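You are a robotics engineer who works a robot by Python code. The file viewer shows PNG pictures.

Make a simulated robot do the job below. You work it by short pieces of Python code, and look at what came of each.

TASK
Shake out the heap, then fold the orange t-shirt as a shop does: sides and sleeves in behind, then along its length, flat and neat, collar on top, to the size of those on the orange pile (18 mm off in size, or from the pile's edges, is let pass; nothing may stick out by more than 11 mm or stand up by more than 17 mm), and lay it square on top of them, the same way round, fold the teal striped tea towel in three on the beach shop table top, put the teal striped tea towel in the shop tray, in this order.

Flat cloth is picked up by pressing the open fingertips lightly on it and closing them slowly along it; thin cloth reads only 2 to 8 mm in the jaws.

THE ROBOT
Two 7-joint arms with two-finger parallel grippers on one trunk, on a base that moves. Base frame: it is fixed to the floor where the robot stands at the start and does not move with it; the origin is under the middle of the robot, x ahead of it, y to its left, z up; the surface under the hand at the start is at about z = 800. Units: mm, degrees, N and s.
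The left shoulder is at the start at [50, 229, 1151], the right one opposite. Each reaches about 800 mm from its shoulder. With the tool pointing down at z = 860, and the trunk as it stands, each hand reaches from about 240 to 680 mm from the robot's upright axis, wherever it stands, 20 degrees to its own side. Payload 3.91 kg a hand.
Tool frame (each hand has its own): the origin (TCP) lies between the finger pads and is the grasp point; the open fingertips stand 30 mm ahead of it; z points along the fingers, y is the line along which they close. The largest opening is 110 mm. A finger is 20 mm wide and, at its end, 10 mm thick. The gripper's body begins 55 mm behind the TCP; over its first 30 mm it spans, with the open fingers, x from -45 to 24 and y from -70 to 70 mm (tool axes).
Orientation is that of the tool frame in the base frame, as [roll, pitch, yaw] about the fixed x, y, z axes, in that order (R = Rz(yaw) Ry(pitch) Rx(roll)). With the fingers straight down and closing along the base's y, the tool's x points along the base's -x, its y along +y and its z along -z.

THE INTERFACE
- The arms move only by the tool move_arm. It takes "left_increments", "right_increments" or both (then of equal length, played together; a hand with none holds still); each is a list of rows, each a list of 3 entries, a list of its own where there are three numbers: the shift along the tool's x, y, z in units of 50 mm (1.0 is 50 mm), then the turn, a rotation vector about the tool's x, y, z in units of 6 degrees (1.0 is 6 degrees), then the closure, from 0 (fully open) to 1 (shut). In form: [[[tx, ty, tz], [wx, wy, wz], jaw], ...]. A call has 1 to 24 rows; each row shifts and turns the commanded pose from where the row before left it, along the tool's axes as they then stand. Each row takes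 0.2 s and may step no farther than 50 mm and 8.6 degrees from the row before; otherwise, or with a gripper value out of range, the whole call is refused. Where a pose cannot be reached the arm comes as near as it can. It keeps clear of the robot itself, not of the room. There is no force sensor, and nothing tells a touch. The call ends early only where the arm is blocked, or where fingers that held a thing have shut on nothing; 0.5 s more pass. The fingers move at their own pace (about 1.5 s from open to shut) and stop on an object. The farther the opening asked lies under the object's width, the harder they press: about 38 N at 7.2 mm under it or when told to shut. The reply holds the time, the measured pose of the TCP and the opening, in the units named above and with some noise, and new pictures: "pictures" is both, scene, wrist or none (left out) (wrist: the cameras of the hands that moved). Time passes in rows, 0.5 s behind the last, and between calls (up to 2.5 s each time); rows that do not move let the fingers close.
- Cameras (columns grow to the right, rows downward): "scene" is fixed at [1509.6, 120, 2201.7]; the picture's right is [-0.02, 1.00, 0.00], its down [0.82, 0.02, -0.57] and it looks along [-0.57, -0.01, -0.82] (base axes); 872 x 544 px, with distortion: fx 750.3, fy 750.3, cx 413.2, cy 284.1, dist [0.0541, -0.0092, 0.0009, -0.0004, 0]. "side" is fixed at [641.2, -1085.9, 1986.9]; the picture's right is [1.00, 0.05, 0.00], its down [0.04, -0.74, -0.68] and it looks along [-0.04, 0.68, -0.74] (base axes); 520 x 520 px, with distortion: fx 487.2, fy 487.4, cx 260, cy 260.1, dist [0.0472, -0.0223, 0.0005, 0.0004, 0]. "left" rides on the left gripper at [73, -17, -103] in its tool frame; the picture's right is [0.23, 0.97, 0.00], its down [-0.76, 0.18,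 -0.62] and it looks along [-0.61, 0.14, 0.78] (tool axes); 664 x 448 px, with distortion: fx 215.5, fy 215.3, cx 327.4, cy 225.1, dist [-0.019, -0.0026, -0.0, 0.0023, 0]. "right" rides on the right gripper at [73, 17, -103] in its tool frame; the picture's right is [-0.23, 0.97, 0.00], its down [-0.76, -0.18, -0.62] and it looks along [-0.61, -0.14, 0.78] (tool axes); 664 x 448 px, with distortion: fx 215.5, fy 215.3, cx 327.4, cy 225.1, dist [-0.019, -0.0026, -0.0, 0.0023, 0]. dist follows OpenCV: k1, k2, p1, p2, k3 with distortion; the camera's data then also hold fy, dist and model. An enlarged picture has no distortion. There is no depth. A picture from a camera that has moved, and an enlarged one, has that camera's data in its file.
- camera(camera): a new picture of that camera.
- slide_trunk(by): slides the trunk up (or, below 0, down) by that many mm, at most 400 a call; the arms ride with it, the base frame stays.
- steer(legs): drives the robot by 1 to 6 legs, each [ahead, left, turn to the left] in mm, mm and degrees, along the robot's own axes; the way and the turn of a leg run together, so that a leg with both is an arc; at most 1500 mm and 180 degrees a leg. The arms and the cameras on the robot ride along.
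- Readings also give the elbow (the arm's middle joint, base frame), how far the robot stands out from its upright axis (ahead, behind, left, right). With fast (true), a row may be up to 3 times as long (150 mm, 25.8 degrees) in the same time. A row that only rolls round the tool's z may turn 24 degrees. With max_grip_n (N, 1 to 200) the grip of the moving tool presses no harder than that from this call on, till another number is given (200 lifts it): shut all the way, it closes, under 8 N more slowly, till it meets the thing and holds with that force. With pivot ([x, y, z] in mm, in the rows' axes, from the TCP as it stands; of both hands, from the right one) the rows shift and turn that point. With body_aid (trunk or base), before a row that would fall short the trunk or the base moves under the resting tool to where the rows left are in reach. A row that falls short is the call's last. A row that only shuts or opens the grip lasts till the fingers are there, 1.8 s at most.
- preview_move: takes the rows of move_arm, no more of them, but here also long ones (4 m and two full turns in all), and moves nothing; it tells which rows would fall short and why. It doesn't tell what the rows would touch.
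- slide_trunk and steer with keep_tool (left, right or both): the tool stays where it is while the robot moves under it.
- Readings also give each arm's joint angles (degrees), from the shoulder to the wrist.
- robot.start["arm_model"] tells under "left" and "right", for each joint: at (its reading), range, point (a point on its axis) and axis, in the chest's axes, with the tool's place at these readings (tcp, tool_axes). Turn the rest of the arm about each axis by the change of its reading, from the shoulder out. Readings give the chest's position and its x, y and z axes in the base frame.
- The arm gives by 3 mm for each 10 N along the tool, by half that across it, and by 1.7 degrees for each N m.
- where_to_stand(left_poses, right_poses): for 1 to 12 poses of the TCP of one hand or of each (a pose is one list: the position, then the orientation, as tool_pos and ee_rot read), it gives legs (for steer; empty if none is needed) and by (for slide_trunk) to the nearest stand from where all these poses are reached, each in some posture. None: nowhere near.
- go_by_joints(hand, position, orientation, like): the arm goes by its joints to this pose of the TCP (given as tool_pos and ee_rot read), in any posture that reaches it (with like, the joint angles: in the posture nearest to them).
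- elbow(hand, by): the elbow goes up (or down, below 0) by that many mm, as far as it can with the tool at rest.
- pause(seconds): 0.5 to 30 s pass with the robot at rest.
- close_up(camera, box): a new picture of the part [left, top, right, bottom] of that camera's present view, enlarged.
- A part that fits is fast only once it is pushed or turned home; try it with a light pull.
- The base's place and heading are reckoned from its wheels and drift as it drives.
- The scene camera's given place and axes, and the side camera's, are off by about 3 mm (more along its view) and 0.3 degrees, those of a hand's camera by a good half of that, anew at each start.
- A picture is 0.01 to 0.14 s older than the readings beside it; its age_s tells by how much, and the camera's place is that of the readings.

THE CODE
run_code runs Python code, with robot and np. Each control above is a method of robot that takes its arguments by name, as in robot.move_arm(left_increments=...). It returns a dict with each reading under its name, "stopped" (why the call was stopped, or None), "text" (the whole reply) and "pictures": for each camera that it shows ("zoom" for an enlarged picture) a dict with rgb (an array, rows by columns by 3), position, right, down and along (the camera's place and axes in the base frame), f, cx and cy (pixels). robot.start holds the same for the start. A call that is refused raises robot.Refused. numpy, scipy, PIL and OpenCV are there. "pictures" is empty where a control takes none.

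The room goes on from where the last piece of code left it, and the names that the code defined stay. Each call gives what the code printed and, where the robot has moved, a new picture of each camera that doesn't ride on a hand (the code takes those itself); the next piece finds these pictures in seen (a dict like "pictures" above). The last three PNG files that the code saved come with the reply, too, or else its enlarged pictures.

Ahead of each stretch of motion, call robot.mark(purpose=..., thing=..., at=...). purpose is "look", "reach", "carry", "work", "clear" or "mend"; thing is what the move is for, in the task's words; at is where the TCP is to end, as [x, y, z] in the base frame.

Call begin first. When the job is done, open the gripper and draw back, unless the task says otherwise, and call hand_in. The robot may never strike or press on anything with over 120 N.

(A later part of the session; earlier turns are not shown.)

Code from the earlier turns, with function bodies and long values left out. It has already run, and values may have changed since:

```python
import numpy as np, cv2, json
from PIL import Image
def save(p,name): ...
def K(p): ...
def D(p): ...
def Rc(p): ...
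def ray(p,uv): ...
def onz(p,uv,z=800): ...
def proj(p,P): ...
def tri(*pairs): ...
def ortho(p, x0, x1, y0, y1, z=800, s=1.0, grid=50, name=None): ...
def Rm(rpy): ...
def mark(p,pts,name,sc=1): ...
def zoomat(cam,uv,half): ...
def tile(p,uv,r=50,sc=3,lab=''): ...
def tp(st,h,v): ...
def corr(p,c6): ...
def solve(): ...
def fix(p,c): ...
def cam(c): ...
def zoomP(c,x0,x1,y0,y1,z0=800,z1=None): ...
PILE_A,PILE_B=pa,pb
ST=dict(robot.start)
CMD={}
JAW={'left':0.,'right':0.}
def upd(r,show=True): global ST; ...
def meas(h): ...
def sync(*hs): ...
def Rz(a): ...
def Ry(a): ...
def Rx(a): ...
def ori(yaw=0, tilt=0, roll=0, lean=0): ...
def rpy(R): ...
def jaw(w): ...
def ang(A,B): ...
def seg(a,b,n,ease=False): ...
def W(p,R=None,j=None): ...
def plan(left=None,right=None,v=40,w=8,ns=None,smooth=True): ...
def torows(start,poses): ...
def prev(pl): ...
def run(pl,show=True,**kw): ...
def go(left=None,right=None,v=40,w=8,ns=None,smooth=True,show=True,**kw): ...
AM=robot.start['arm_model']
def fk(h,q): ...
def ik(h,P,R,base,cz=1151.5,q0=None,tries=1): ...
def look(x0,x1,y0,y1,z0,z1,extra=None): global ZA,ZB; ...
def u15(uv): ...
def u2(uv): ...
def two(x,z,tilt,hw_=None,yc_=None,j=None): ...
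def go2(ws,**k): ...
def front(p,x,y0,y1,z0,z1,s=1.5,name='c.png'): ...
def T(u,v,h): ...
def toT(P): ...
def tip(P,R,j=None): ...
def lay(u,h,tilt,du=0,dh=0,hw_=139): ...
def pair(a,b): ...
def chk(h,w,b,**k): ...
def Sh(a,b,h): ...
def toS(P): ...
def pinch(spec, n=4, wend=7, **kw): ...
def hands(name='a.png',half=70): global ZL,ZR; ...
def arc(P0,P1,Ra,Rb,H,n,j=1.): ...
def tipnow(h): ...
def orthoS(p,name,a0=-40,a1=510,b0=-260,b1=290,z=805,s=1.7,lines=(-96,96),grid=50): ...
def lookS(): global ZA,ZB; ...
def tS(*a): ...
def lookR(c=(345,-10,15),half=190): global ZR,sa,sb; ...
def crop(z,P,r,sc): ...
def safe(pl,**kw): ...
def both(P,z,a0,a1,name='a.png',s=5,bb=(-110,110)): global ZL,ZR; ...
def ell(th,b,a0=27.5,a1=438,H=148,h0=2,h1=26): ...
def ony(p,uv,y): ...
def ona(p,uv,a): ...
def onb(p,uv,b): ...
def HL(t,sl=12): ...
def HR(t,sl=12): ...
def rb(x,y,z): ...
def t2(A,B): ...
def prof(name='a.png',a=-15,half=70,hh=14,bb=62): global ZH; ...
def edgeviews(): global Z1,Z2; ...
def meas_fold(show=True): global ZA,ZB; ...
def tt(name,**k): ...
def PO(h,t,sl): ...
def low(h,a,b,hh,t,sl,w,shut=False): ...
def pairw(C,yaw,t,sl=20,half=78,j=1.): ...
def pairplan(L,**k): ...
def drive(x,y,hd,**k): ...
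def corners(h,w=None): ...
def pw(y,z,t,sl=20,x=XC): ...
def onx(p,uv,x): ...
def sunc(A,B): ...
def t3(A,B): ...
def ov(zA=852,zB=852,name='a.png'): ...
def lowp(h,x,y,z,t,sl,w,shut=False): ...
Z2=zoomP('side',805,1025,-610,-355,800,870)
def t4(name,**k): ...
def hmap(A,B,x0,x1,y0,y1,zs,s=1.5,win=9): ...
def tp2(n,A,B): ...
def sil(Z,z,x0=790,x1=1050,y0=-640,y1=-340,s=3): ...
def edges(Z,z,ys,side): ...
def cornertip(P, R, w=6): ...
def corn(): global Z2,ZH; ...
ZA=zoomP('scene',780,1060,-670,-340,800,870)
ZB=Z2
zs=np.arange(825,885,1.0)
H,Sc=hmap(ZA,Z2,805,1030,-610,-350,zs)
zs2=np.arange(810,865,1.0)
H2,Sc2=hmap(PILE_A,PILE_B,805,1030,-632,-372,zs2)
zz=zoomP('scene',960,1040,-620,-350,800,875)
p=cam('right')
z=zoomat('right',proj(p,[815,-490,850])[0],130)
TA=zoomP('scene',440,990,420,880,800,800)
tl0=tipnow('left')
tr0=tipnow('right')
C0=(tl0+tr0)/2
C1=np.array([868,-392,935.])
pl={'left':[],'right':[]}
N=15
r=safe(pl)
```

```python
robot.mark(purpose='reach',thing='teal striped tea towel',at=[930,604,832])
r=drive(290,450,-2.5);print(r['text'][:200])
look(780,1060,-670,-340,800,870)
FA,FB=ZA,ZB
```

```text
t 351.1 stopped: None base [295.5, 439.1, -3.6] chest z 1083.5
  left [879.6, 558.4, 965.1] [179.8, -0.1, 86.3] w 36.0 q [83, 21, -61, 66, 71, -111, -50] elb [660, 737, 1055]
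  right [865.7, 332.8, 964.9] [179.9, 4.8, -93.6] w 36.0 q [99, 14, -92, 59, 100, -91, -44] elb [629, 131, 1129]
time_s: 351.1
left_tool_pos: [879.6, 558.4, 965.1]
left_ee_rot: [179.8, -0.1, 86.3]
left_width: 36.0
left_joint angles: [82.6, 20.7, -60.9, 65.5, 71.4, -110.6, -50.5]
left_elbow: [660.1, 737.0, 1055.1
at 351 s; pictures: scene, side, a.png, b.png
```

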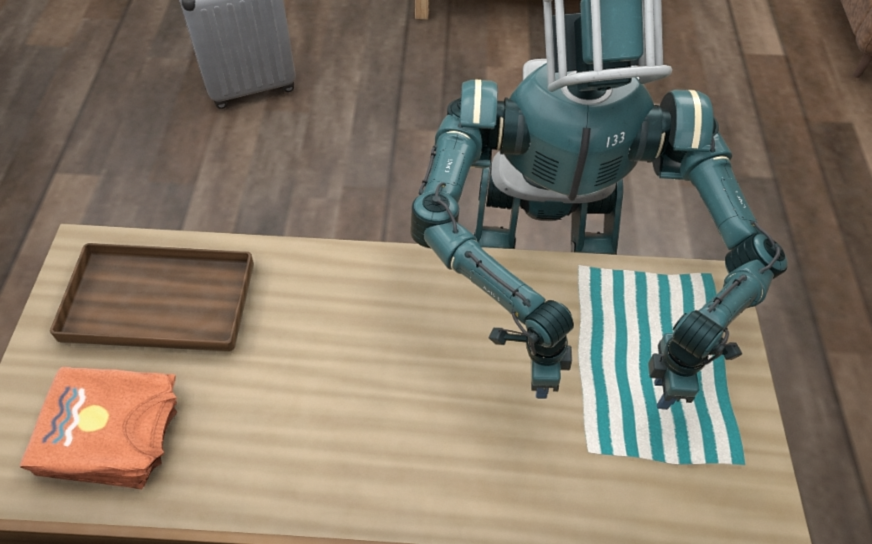

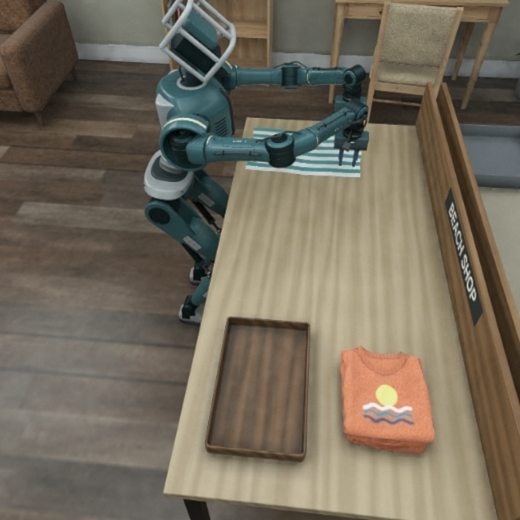

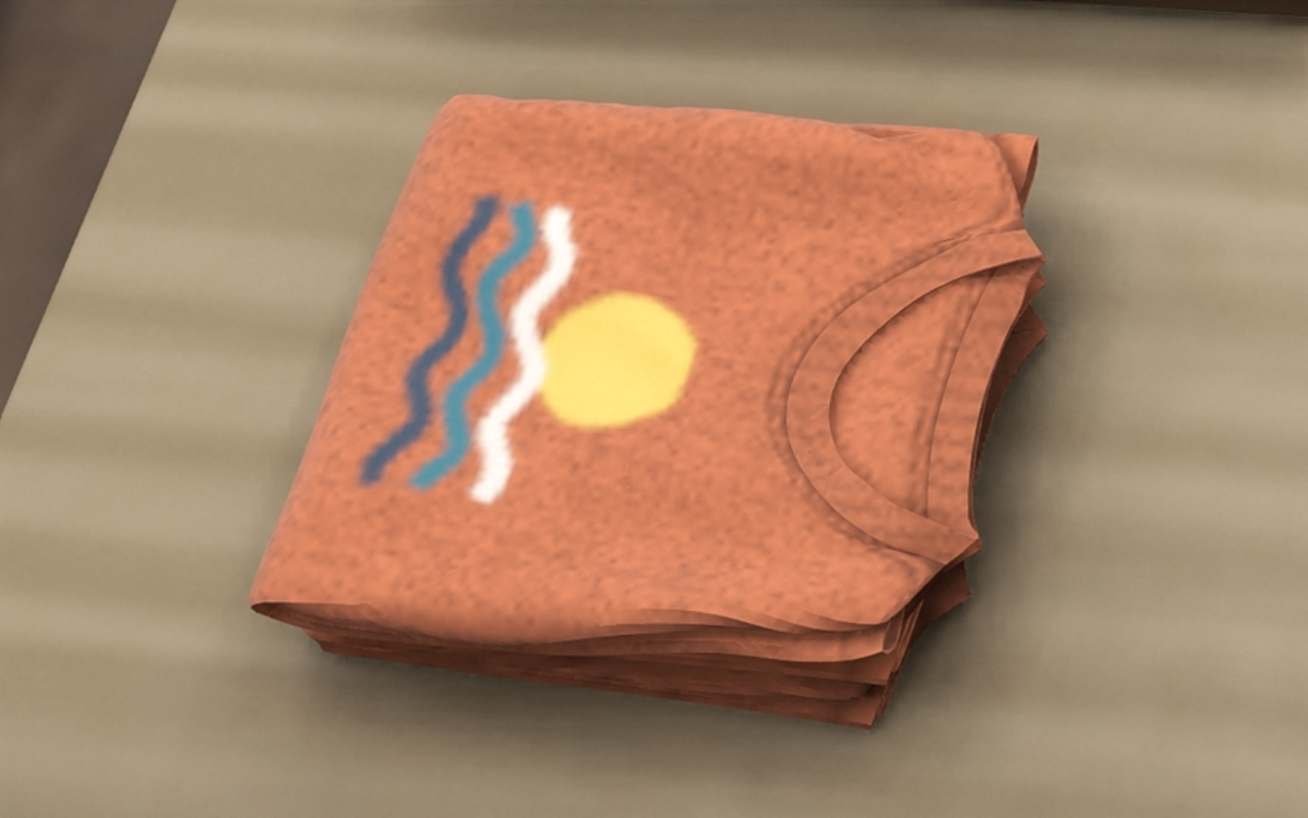

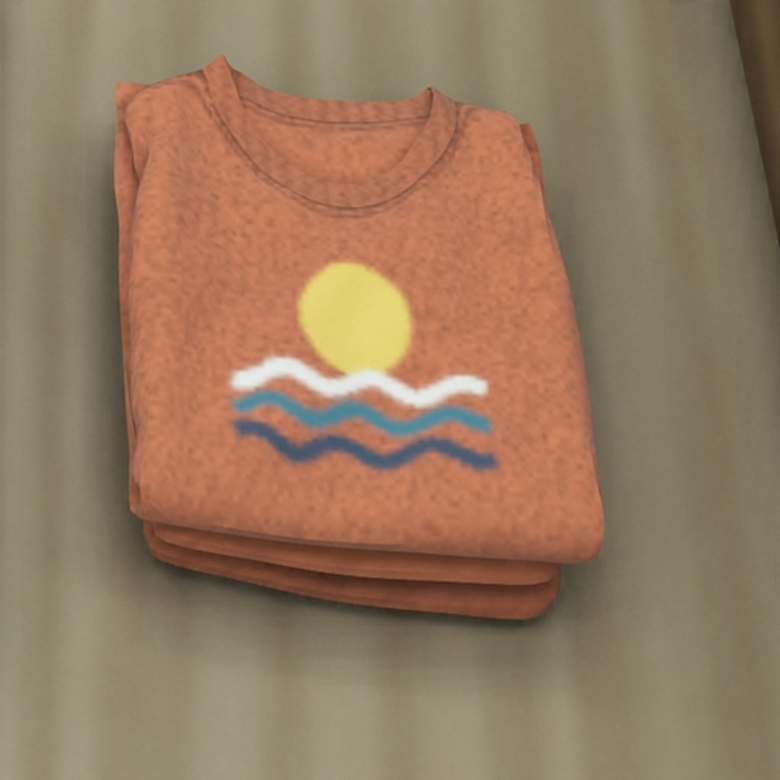

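```python
r=drive(319,546,-0.5);print(r['text'][-300:])
Z=zoomP('scene',860,980,400,780,800,960);im=cv2.resize(Z['rgb'],None,fx=1.5,fy=1.5,interpolation=cv2.INTER_CUBIC)
def drawtips(im,Z,f=1.5):
    for h in('left','right'):
        w=ST[h+'_width']
        for sy in(-1,1):
            q=[tp(ST,h,(sx*10,sy*(w/2+d),30)) for sx,d in((-1,0),(1,0),(1,10),(-1,10))]
            cv2.polylines(im,[((proj(Z,q)+.5)*f-.5).round().astype(np.int32)],True,(255,0,0),1)
    return im
Image.fromarray(drawtips(im,Z)).save('a.png')
```

```text
t 352.9 stopped: None base [321.1, 547.1, -0.4] chest z 1083.5
  left [895.5, 700.4, 965.0] [179.8, -0.2, 89.5] w 36.0 q [83, 21, -61, 66, 71, -111, -50] elb [666, 867, 1055]
  right [894.0, 474.3, 964.8] [179.9, 4.9, -90.4] w 36.0 q [99, 14, -92, 59, 100, -91, -44] elb [669, 260, 1129]
1.0, -44.3]
right_elbow: [668.9, 260.0, 1129.0]
trunk travel left (down, up): [-304.0, 199.0]
robot x, y, heading: [321.1, 547.1, -0.4]
stands out: [630.0, 300.0, 400.0, 350.0]
chest position: [319.0, 547.4, 1083.5]
chest axes: [[1.0, -0.0064, -0.0001], [0.0064, 1.0, -0.0001], [0.0001, 0.0001, 1.0]]
at 353 s; pictures: scene, side, a.png
```

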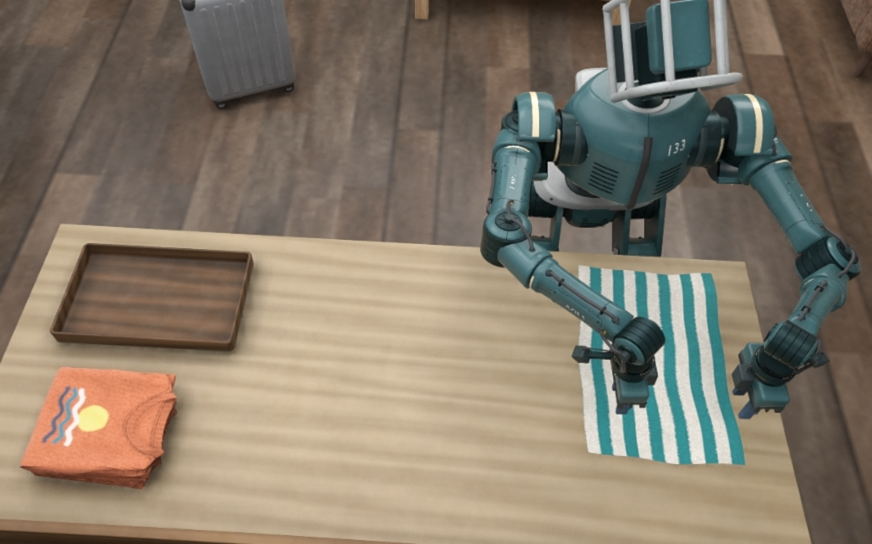

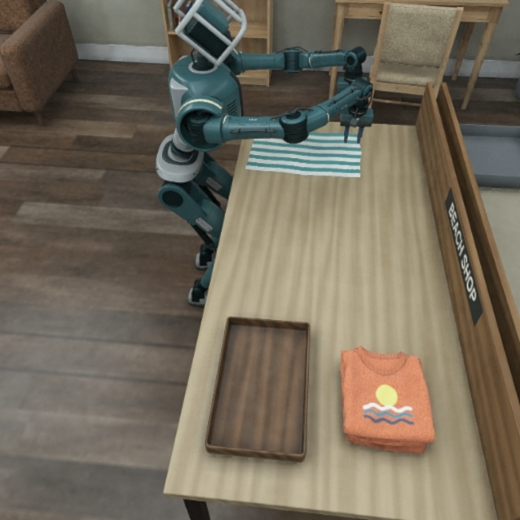

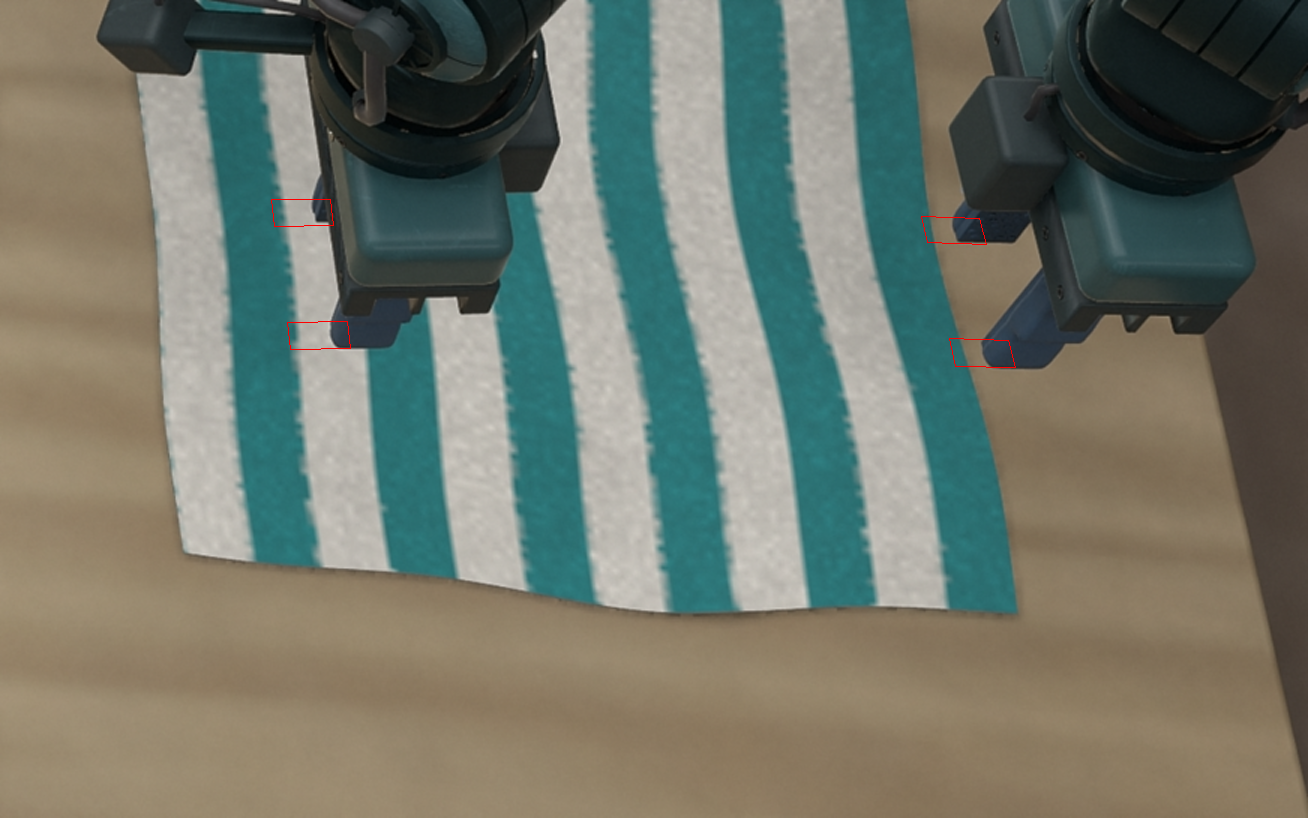

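```python
PR=cam('right');PL=cam('left')
a=ortho(PR,800,1000,410,610,800,3.0,25);b=ortho(PL,800,1000,600,800,800,3.0,25)
ortho(PR,800,1000,410,610,800,3.0,25,'a.png');ortho(PL,800,1000,600,800,800,3.0,25,'b.png')
Image.fromarray(np.hstack([np.array(Image.open('a.png')),np.array(Image.open('b.png'))])).save('a.png')
Image.fromarray(np.hstack([PR['rgb'],PL['rgb']])).save('b.png')
```

```text
at 353 s; pictures: a.png, b.png
```

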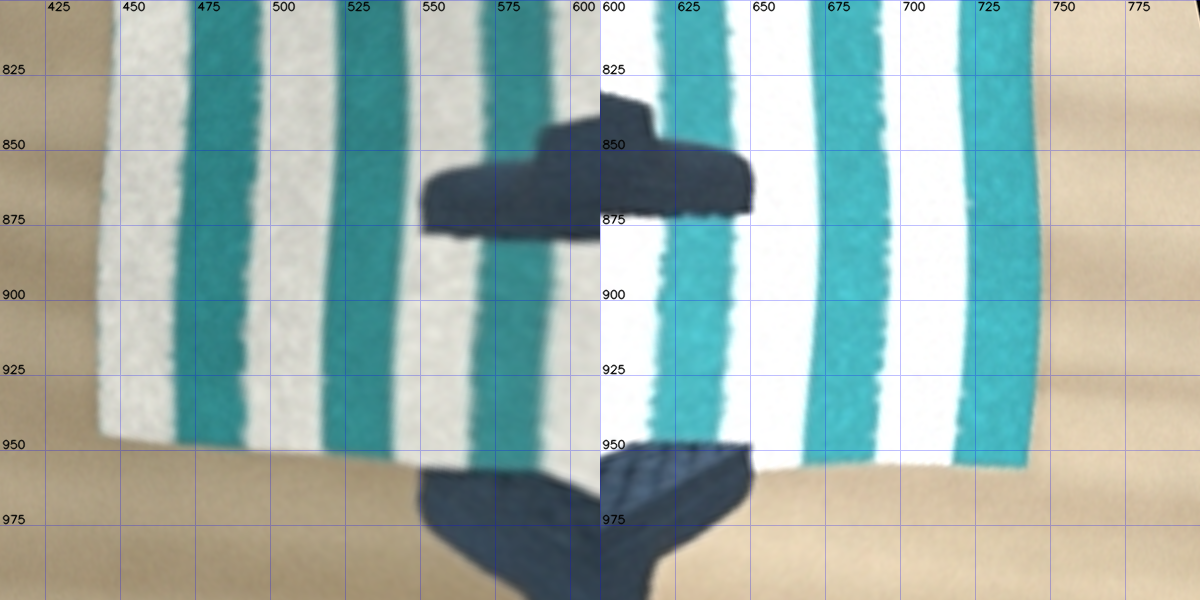

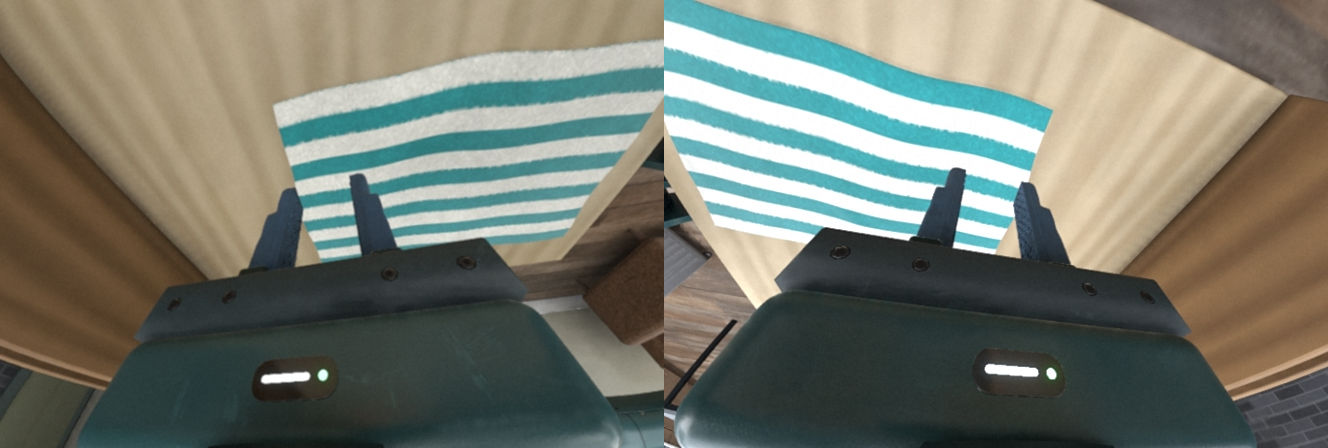

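```python
RL1=ori(-3,-2.2,-90,0);RR1=ori(-3,-2.2,90,3)
GL=np.array([946.,704,0]);GR=np.array([937.5,479,0])
robot.mark(purpose='reach',thing='teal striped tea towel',at=[937,479,831])
pl=plan(left=[tip(GL+[-8,0,850],RL1),tip(GL+[0,0,810],RL1)],right=[tip(GR+[-8,0,850],RR1),tip(GR+[0,0,808],RR1)],v=[32,16])
safe(pl)
hands('a.png',70)
PR=cam('right');PL=cam('left')
ortho(PR,880,990,420,530,801,5.0,10,'c.png');A_=np.array(Image.open('c.png'));ortho(PL,880,990,650,760,801,5.0,10,'c.png')
Image.fromarray(np.hstack([A_,np.array(Image.open('c.png'))])).save('c.png')
```

```text
6 rows: every row is in reach
t 354.5 stopped: None base [321.2, 547.4, -0.4] chest z 1084.7
  left [947.3, 703.9, 840.1] [-177.7, 0.0, 87.0] w 36.0 q [78, 10, -69, 37, 69, -94, -68] elb [674, 811, 1029]
  right [938.5, 477.7, 837.8] [177.7, 2.8, -93.0] w 36.0 q [86, 0, -95, 30, 96, -84, -58] elb [676, 338, 1059]
  err {'left': ([0.1, -0.0, 0.1], np.float64(0.1)), 'right': ([-0.1, 0.3, -0.1], np.float64(0.3))}
at 354 s; pictures: scene, side, a.png, c.png
```

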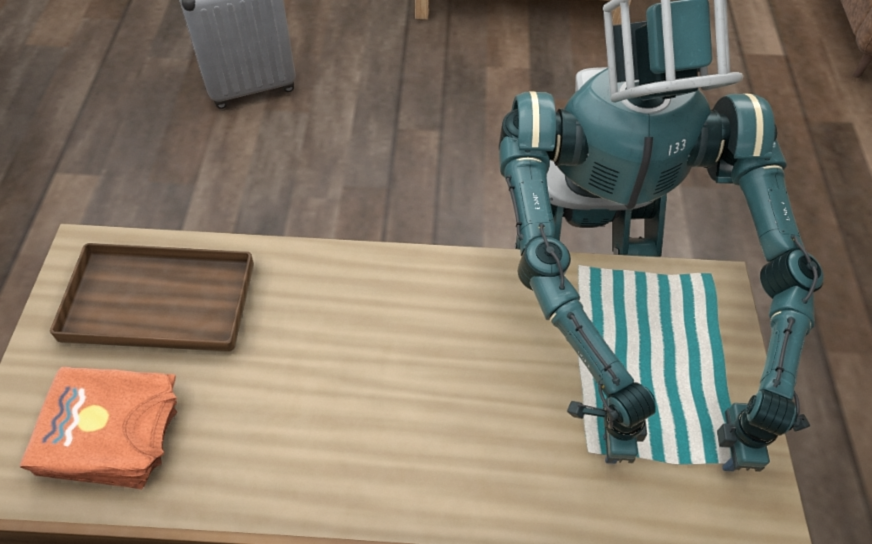

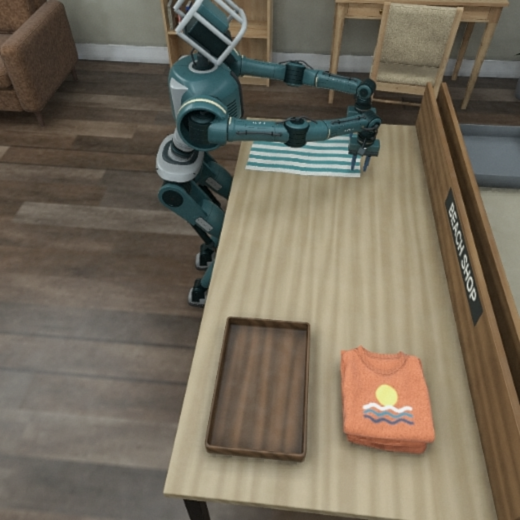

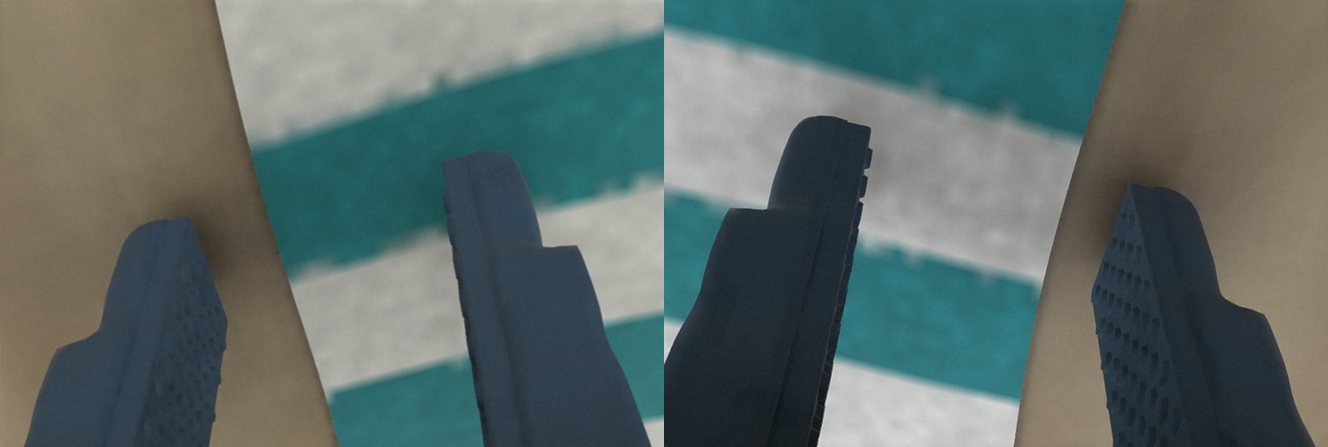

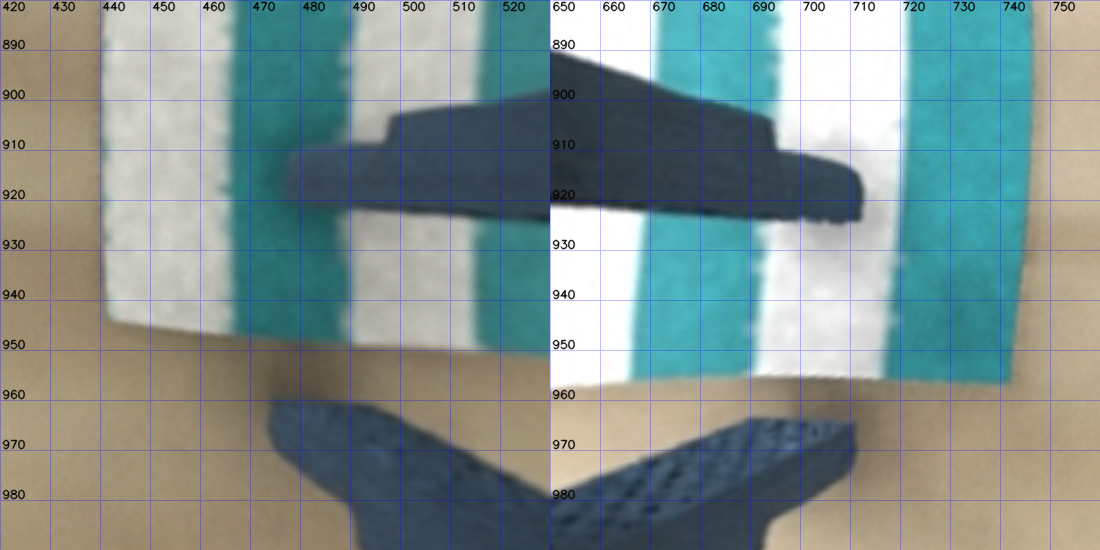

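```python
pL=CMD['left'][0].copy();pL[0]+=2;pL[2]=831.3;pR=CMD['right'][0].copy();pR[2]=829.8;pR[1]-=1
go(left=[W(pL)],right=[W(pR)],ns=[2],max_grip_n=15)
hands('a.png',70)
```

```text
t 355.2 stopped: None base [321.2, 547.4, -0.4] chest z 1084.8
  left [948.5, 704.1, 833.5] [-177.9, 0.0, 87.1] w 36.0 q [78, 10, -69, 35, 68, -93, -69] elb [674, 807, 1026]
  right [938.9, 476.3, 831.2] [177.9, 2.7, -93.0] w 36.0 q [85, -1, -95, 29, 95, -84, -58] elb [676, 339, 1055]
  err {'left': ([-0.7, 0.2, 2.2], np.float64(0.1)), 'right': ([0.3, -0.1, 1.4], np.float64(0.3))}
at 355 s; pictures: scene, side, a.png
```

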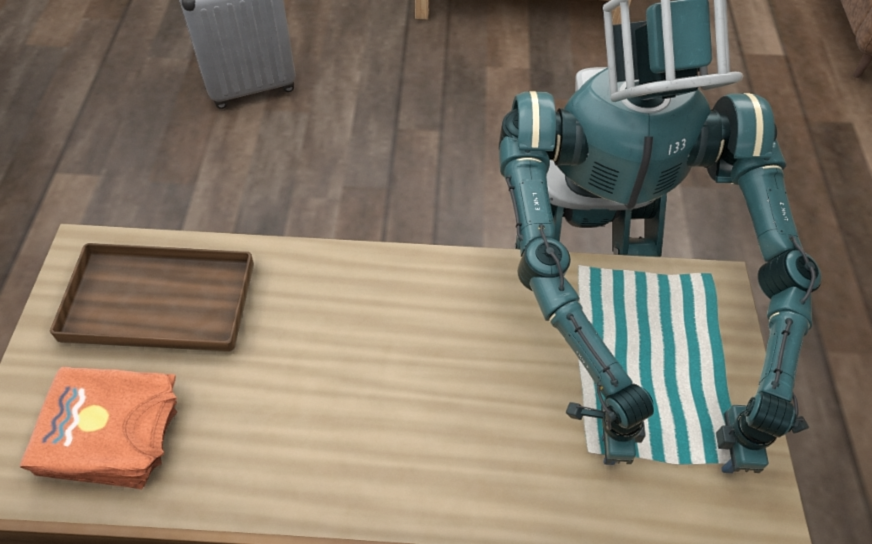

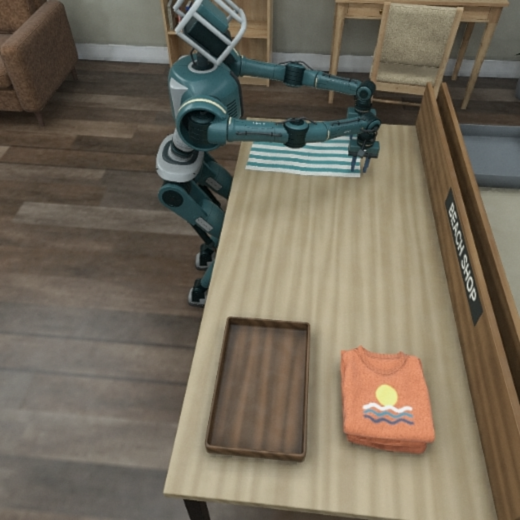

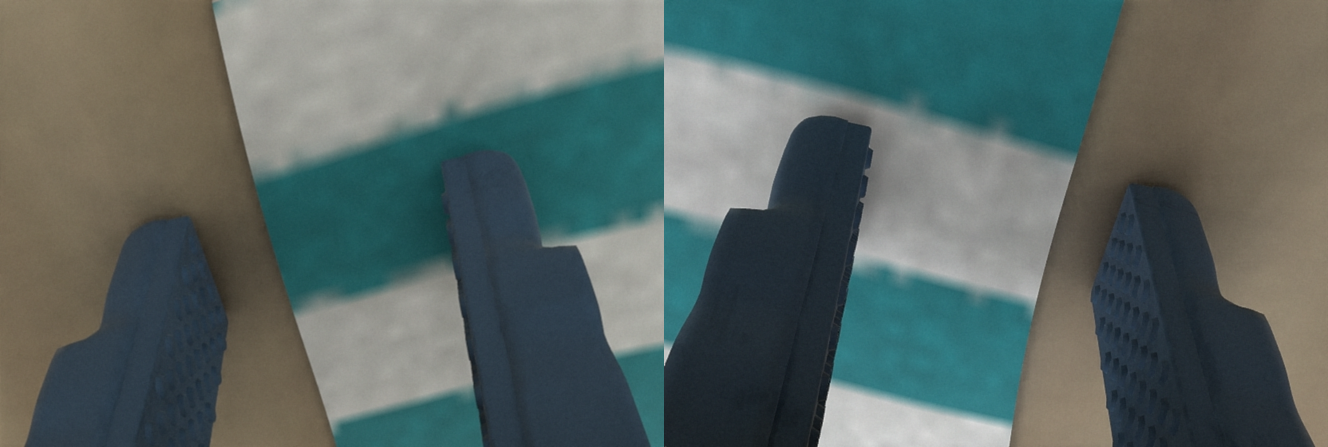

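```python
print(CMD['left'][1][:,1],CMD['right'][1][:,1])
robot.mark(purpose='work',thing='teal striped tea towel',at=[676,492,845])
pinch({'left':-1,'right':1},n=5,wend=6,max_grip_n=15)
hands('a.png',70)
look(860,980,430,780,800,840)
Image.fromarray(cv2.resize(ZA['rgb'],None,fx=1.5,fy=1.5,interpolation=cv2.INTER_CUBIC)).save('b.png');hands('a.png',70)
```

```text
[ 0.99789346 -0.05229738 -0.03838781] [-0.99789346  0.05229738  0.03838781]
t 357.3 stopped: None base [321.2, 547.4, -0.4] chest z 1084.8
  left [934.5, 704.1, 835.7] [-178.0, 0.0, 87.0] w 5.4 q [76, 14, -68, 45, 68, -95, -65] elb [669, 830, 1018]
  right [923.0, 476.9, 833.0] [177.7, 3.0, -93.0] w 3.1 q [85, 5, -95, 40, 95, -83, -52] elb [677, 310, 1057]
  err {'left': ([0.3, -0.6, 4.4], np.float64(0.2)), 'right': ([-0.6, -0.3, 3.2], np.float64(0.2))}
at 357 s; pictures: scene, side, b.png, a.png
```

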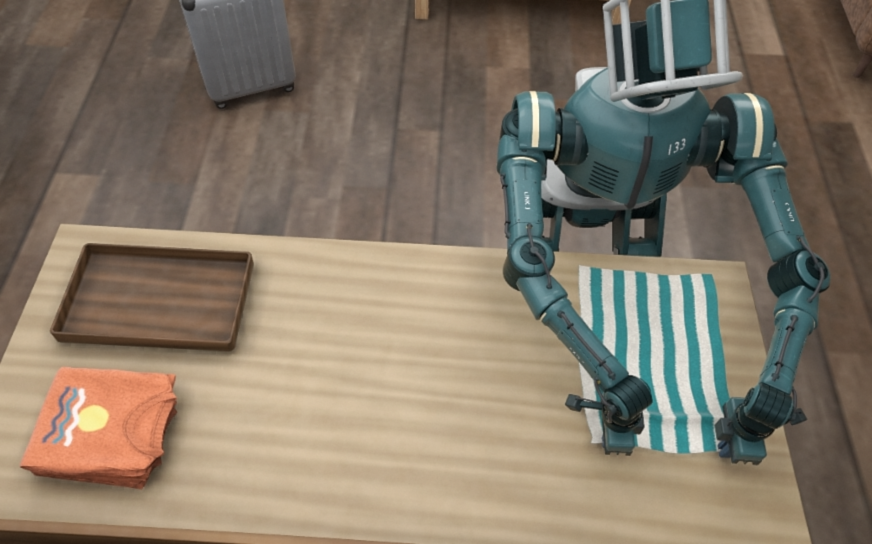

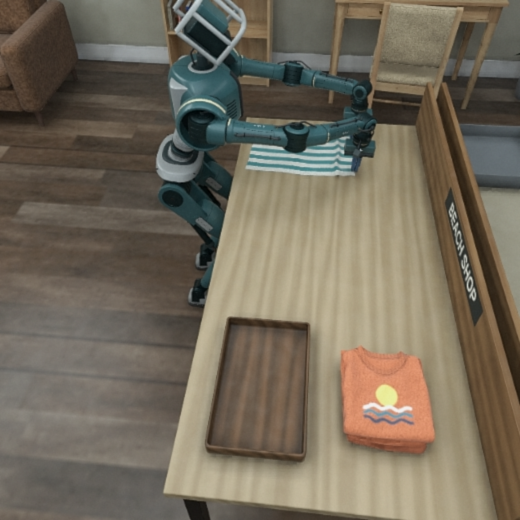

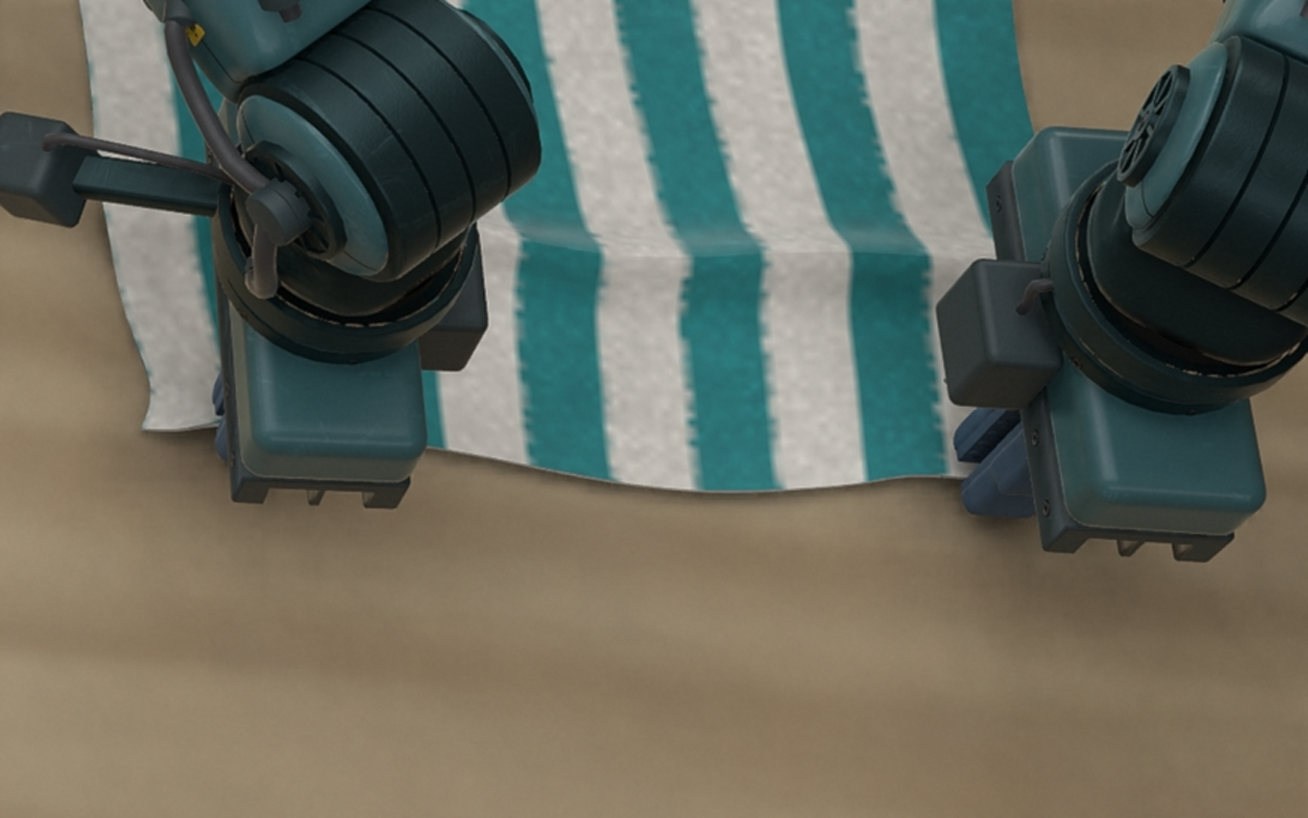

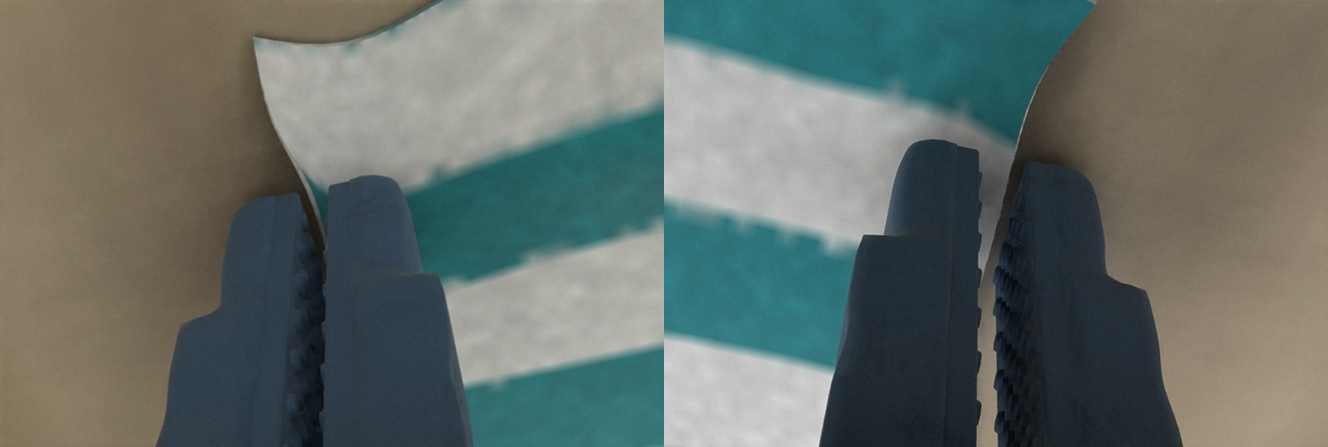

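```python
hands('a.png',40)
PR=cam('right');PL=cam('left')
Image.fromarray(cv2.resize(np.vstack([PR['rgb'][:300],PL['rgb'][:300]]),None,fx=2,fy=2,interpolation=cv2.INTER_CUBIC)).save('b.png')
Z=zoomP('side',800,980,430,780,800,840);Image.fromarray(cv2.resize(Z['rgb'],None,fx=2,fy=2,interpolation=cv2.INTER_CUBIC)).save('c.png')
r=robot.camera(camera='left');print({k:v for k,v in r.items() if 'width' in k or 'tool_pos' in k})
```

```text
{}
at 357 s; pictures: a.png, b.png, c.png
```

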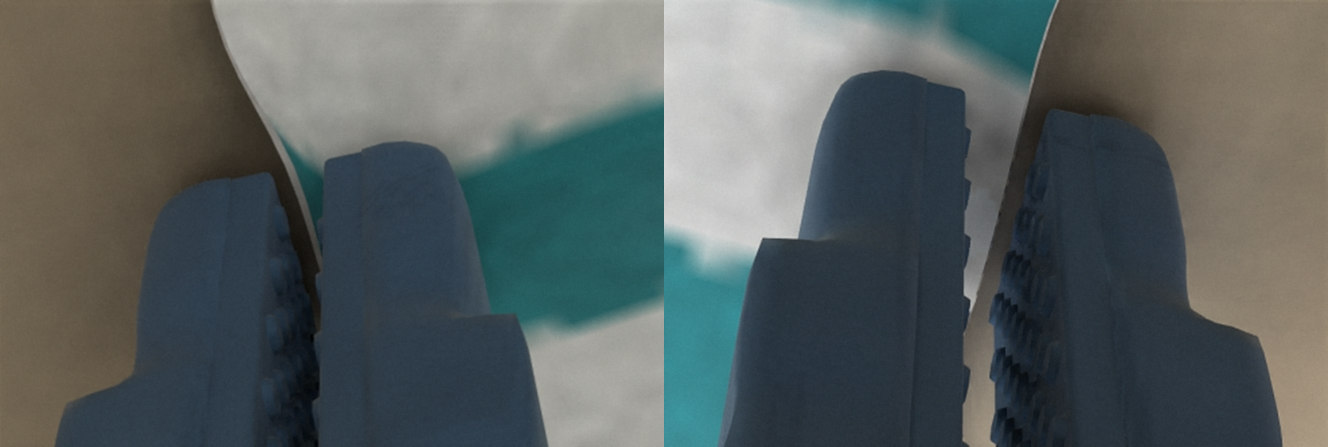

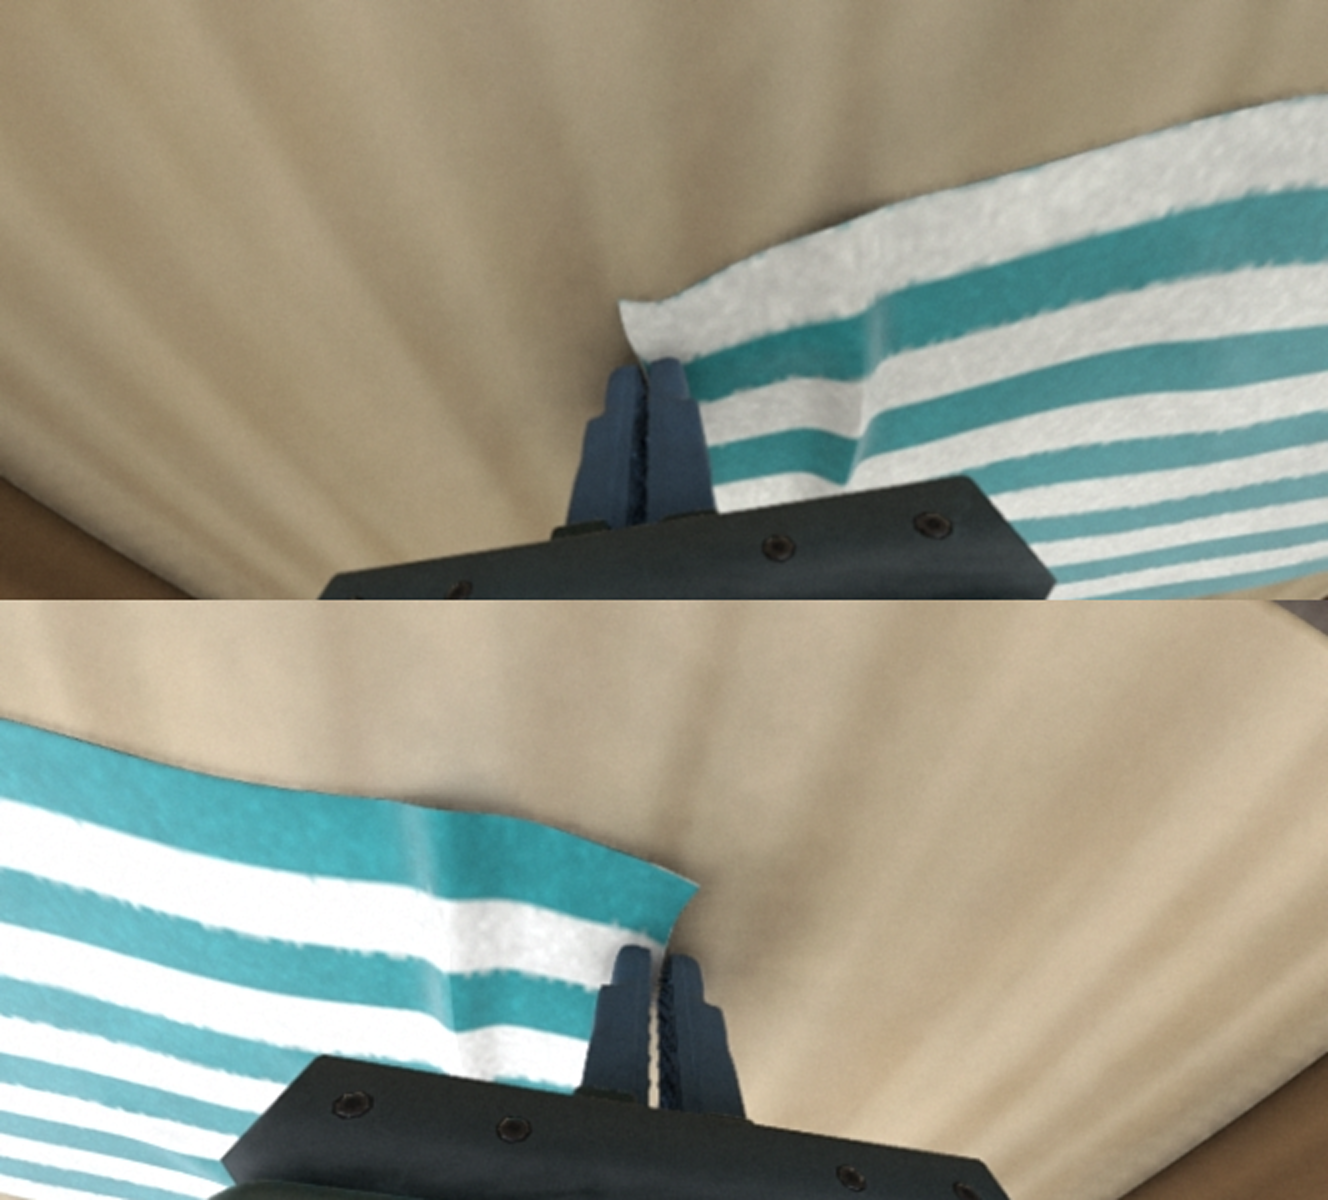

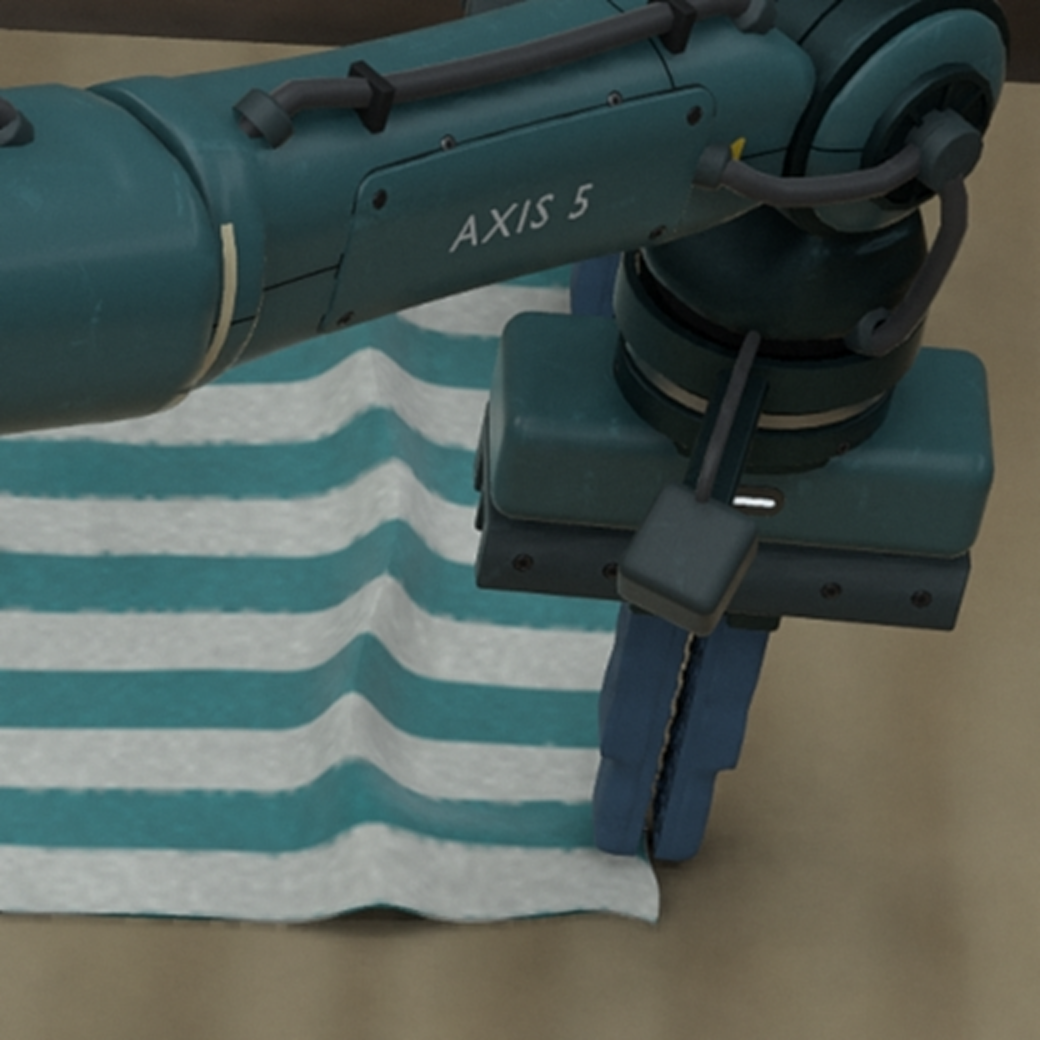

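```python
TL=tipnow('left');TR=tipnow('right');print(TL,TR)
RLa=ori(-3,1,-90,0);RRa=ori(-3,1,90,3)
pl=plan(left=[tip(TL+[0,0,10],RL1),tip(TL+[-4,0.2,30],RLa)],right=[tip(TR+[0,0,10],RR1),tip(TR+[-4,0.2,30],RRa)],v=[6,11])
run(pl,max_grip_n=15)
hands('a.png',70)
Z=zoomP('side',800,980,430,780,800,840);Image.fromarray(cv2.resize(Z['rgb'],None,fx=2,fy=2,interpolation=cv2.INTER_CUBIC)).save('c.png')
ZA=zoomP('scene',860,980,430,780,800,840);Image.fromarray(cv2.resize(ZA['rgb'],None,fx=1.5,fy=1.5,interpolation=cv2.INTER_CUBIC)).save('b.png')
```

```text
[933.02055698 704.78503934 801.32211251] [922.52055698 478.78503934 799.86319616]
PROBLEM time_s: 358.4
left_tool_pos: [932.9, 705.3, 845.0]
left_ee_rot: [-178.3, -0.1, 87.0]
left_width: 2.0
left_joint angles: [76.4, 14.8, -67.9, 47.2, 68.4, -95.8, -63.5]
left_elbow: [667.9, 836.0, 1019.8]
right_tool_pos: [922.6, 477.0, 843.8]
right_ee_rot: [178.1, 3.1, -93.0]
right_width: 0.0
right_joint angles: [86.3, 5.9, -94.0, 42.9, 94.4, -83.7, -50.8]
right_elbow: [677.1, 304.0, 1063.0]
left joints allow a turn about the tool's z of: [110.0, -240.0]
right joints allow a turn about the tool's z of: [220.0, -120.0]
trunk travel left (down, up): [-305.0, 198.0]
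robot x, y, heading: [321.2, 547.4, -0.4]
stands out: [670.0, 300.0, 360.0, 300.0]
chest position: [318.7, 547.5, 1084.6]
chest axes: [[1.0, -0.0063, 0.0], [0.0063, 1.0, 0.0], [0.0, 0.0, 1.0]]
stopped in row 3 (right hand): the held thing left the tool; the commanded pose is now the measured one
t 358.4 stopped: stopped in row 3 (right hand): the held thing left the tool; the commanded pose is now the measured one base [321.2, 547.4, -0.4] chest z 1084.6
  left [932.9, 705.3, 845.0] [-178.3, -0.1, 87.0] w 2.0 q [76, 15, -68, 47, 68, -96, -64] elb [668, 836, 1020]
  right [922.6, 477.0, 843.8] [178.1, 3.1, -93.0] w 0.0 q [86, 6, -94, 43, 94, -84, -51] elb [677, 304, 1063]
Traceback (most recent call last):
  File "code143", line 4, in <module>
    run(pl,max_grip_n=15)
    ~~~^^^^^^^^^^^^^^^^^^
  File "code8", line 67, in run
    print('PROBLEM',r['text']);sync(*pl);upd(r);raise RuntimeError('stopped')
                                                ^^^^^^^^^^^^^^^^^^^^^^^^^^^^^
RuntimeError: stopped
at 358 s; pictures: scene, side
```

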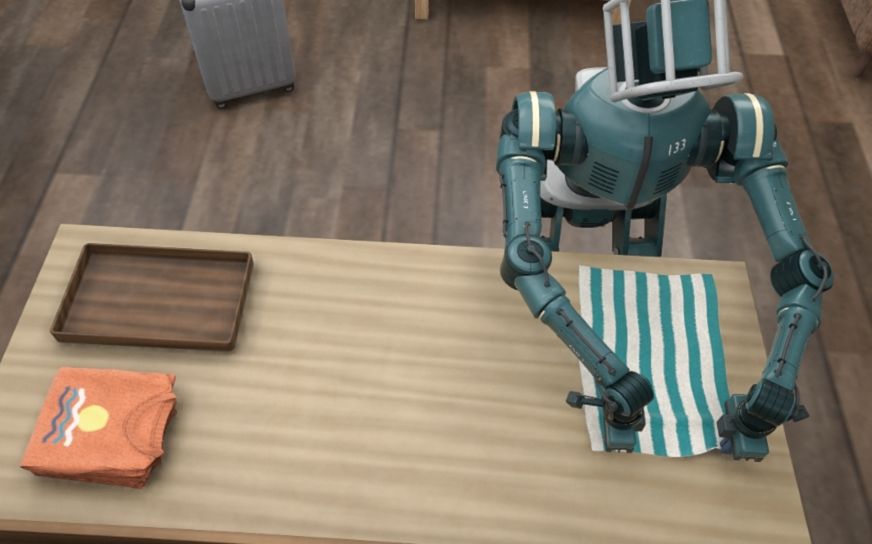

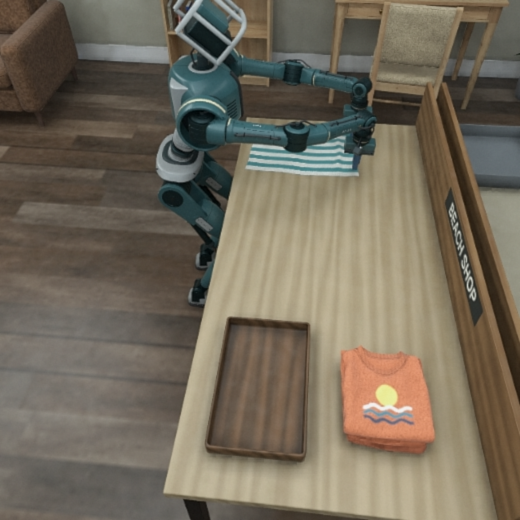

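```python
hands('a.png',60)
Z=zoomP('side',800,980,430,780,800,840);Image.fromarray(cv2.resize(Z['rgb'],None,fx=2,fy=2,interpolation=cv2.INTER_CUBIC)).save('c.png')
PR=cam('right');PL=cam('left')
ortho(PR,840,990,410,530,802,5.0,10,'b.png');A_=np.array(Image.open('b.png'));ortho(PL,840,990,650,770,802,5.0,10,'b.png')
Image.fromarray(np.hstack([A_,np.array(Image.open('b.png'))])).save('b.png')
```

```text
at 358 s; pictures: a.png, c.png, b.png
```

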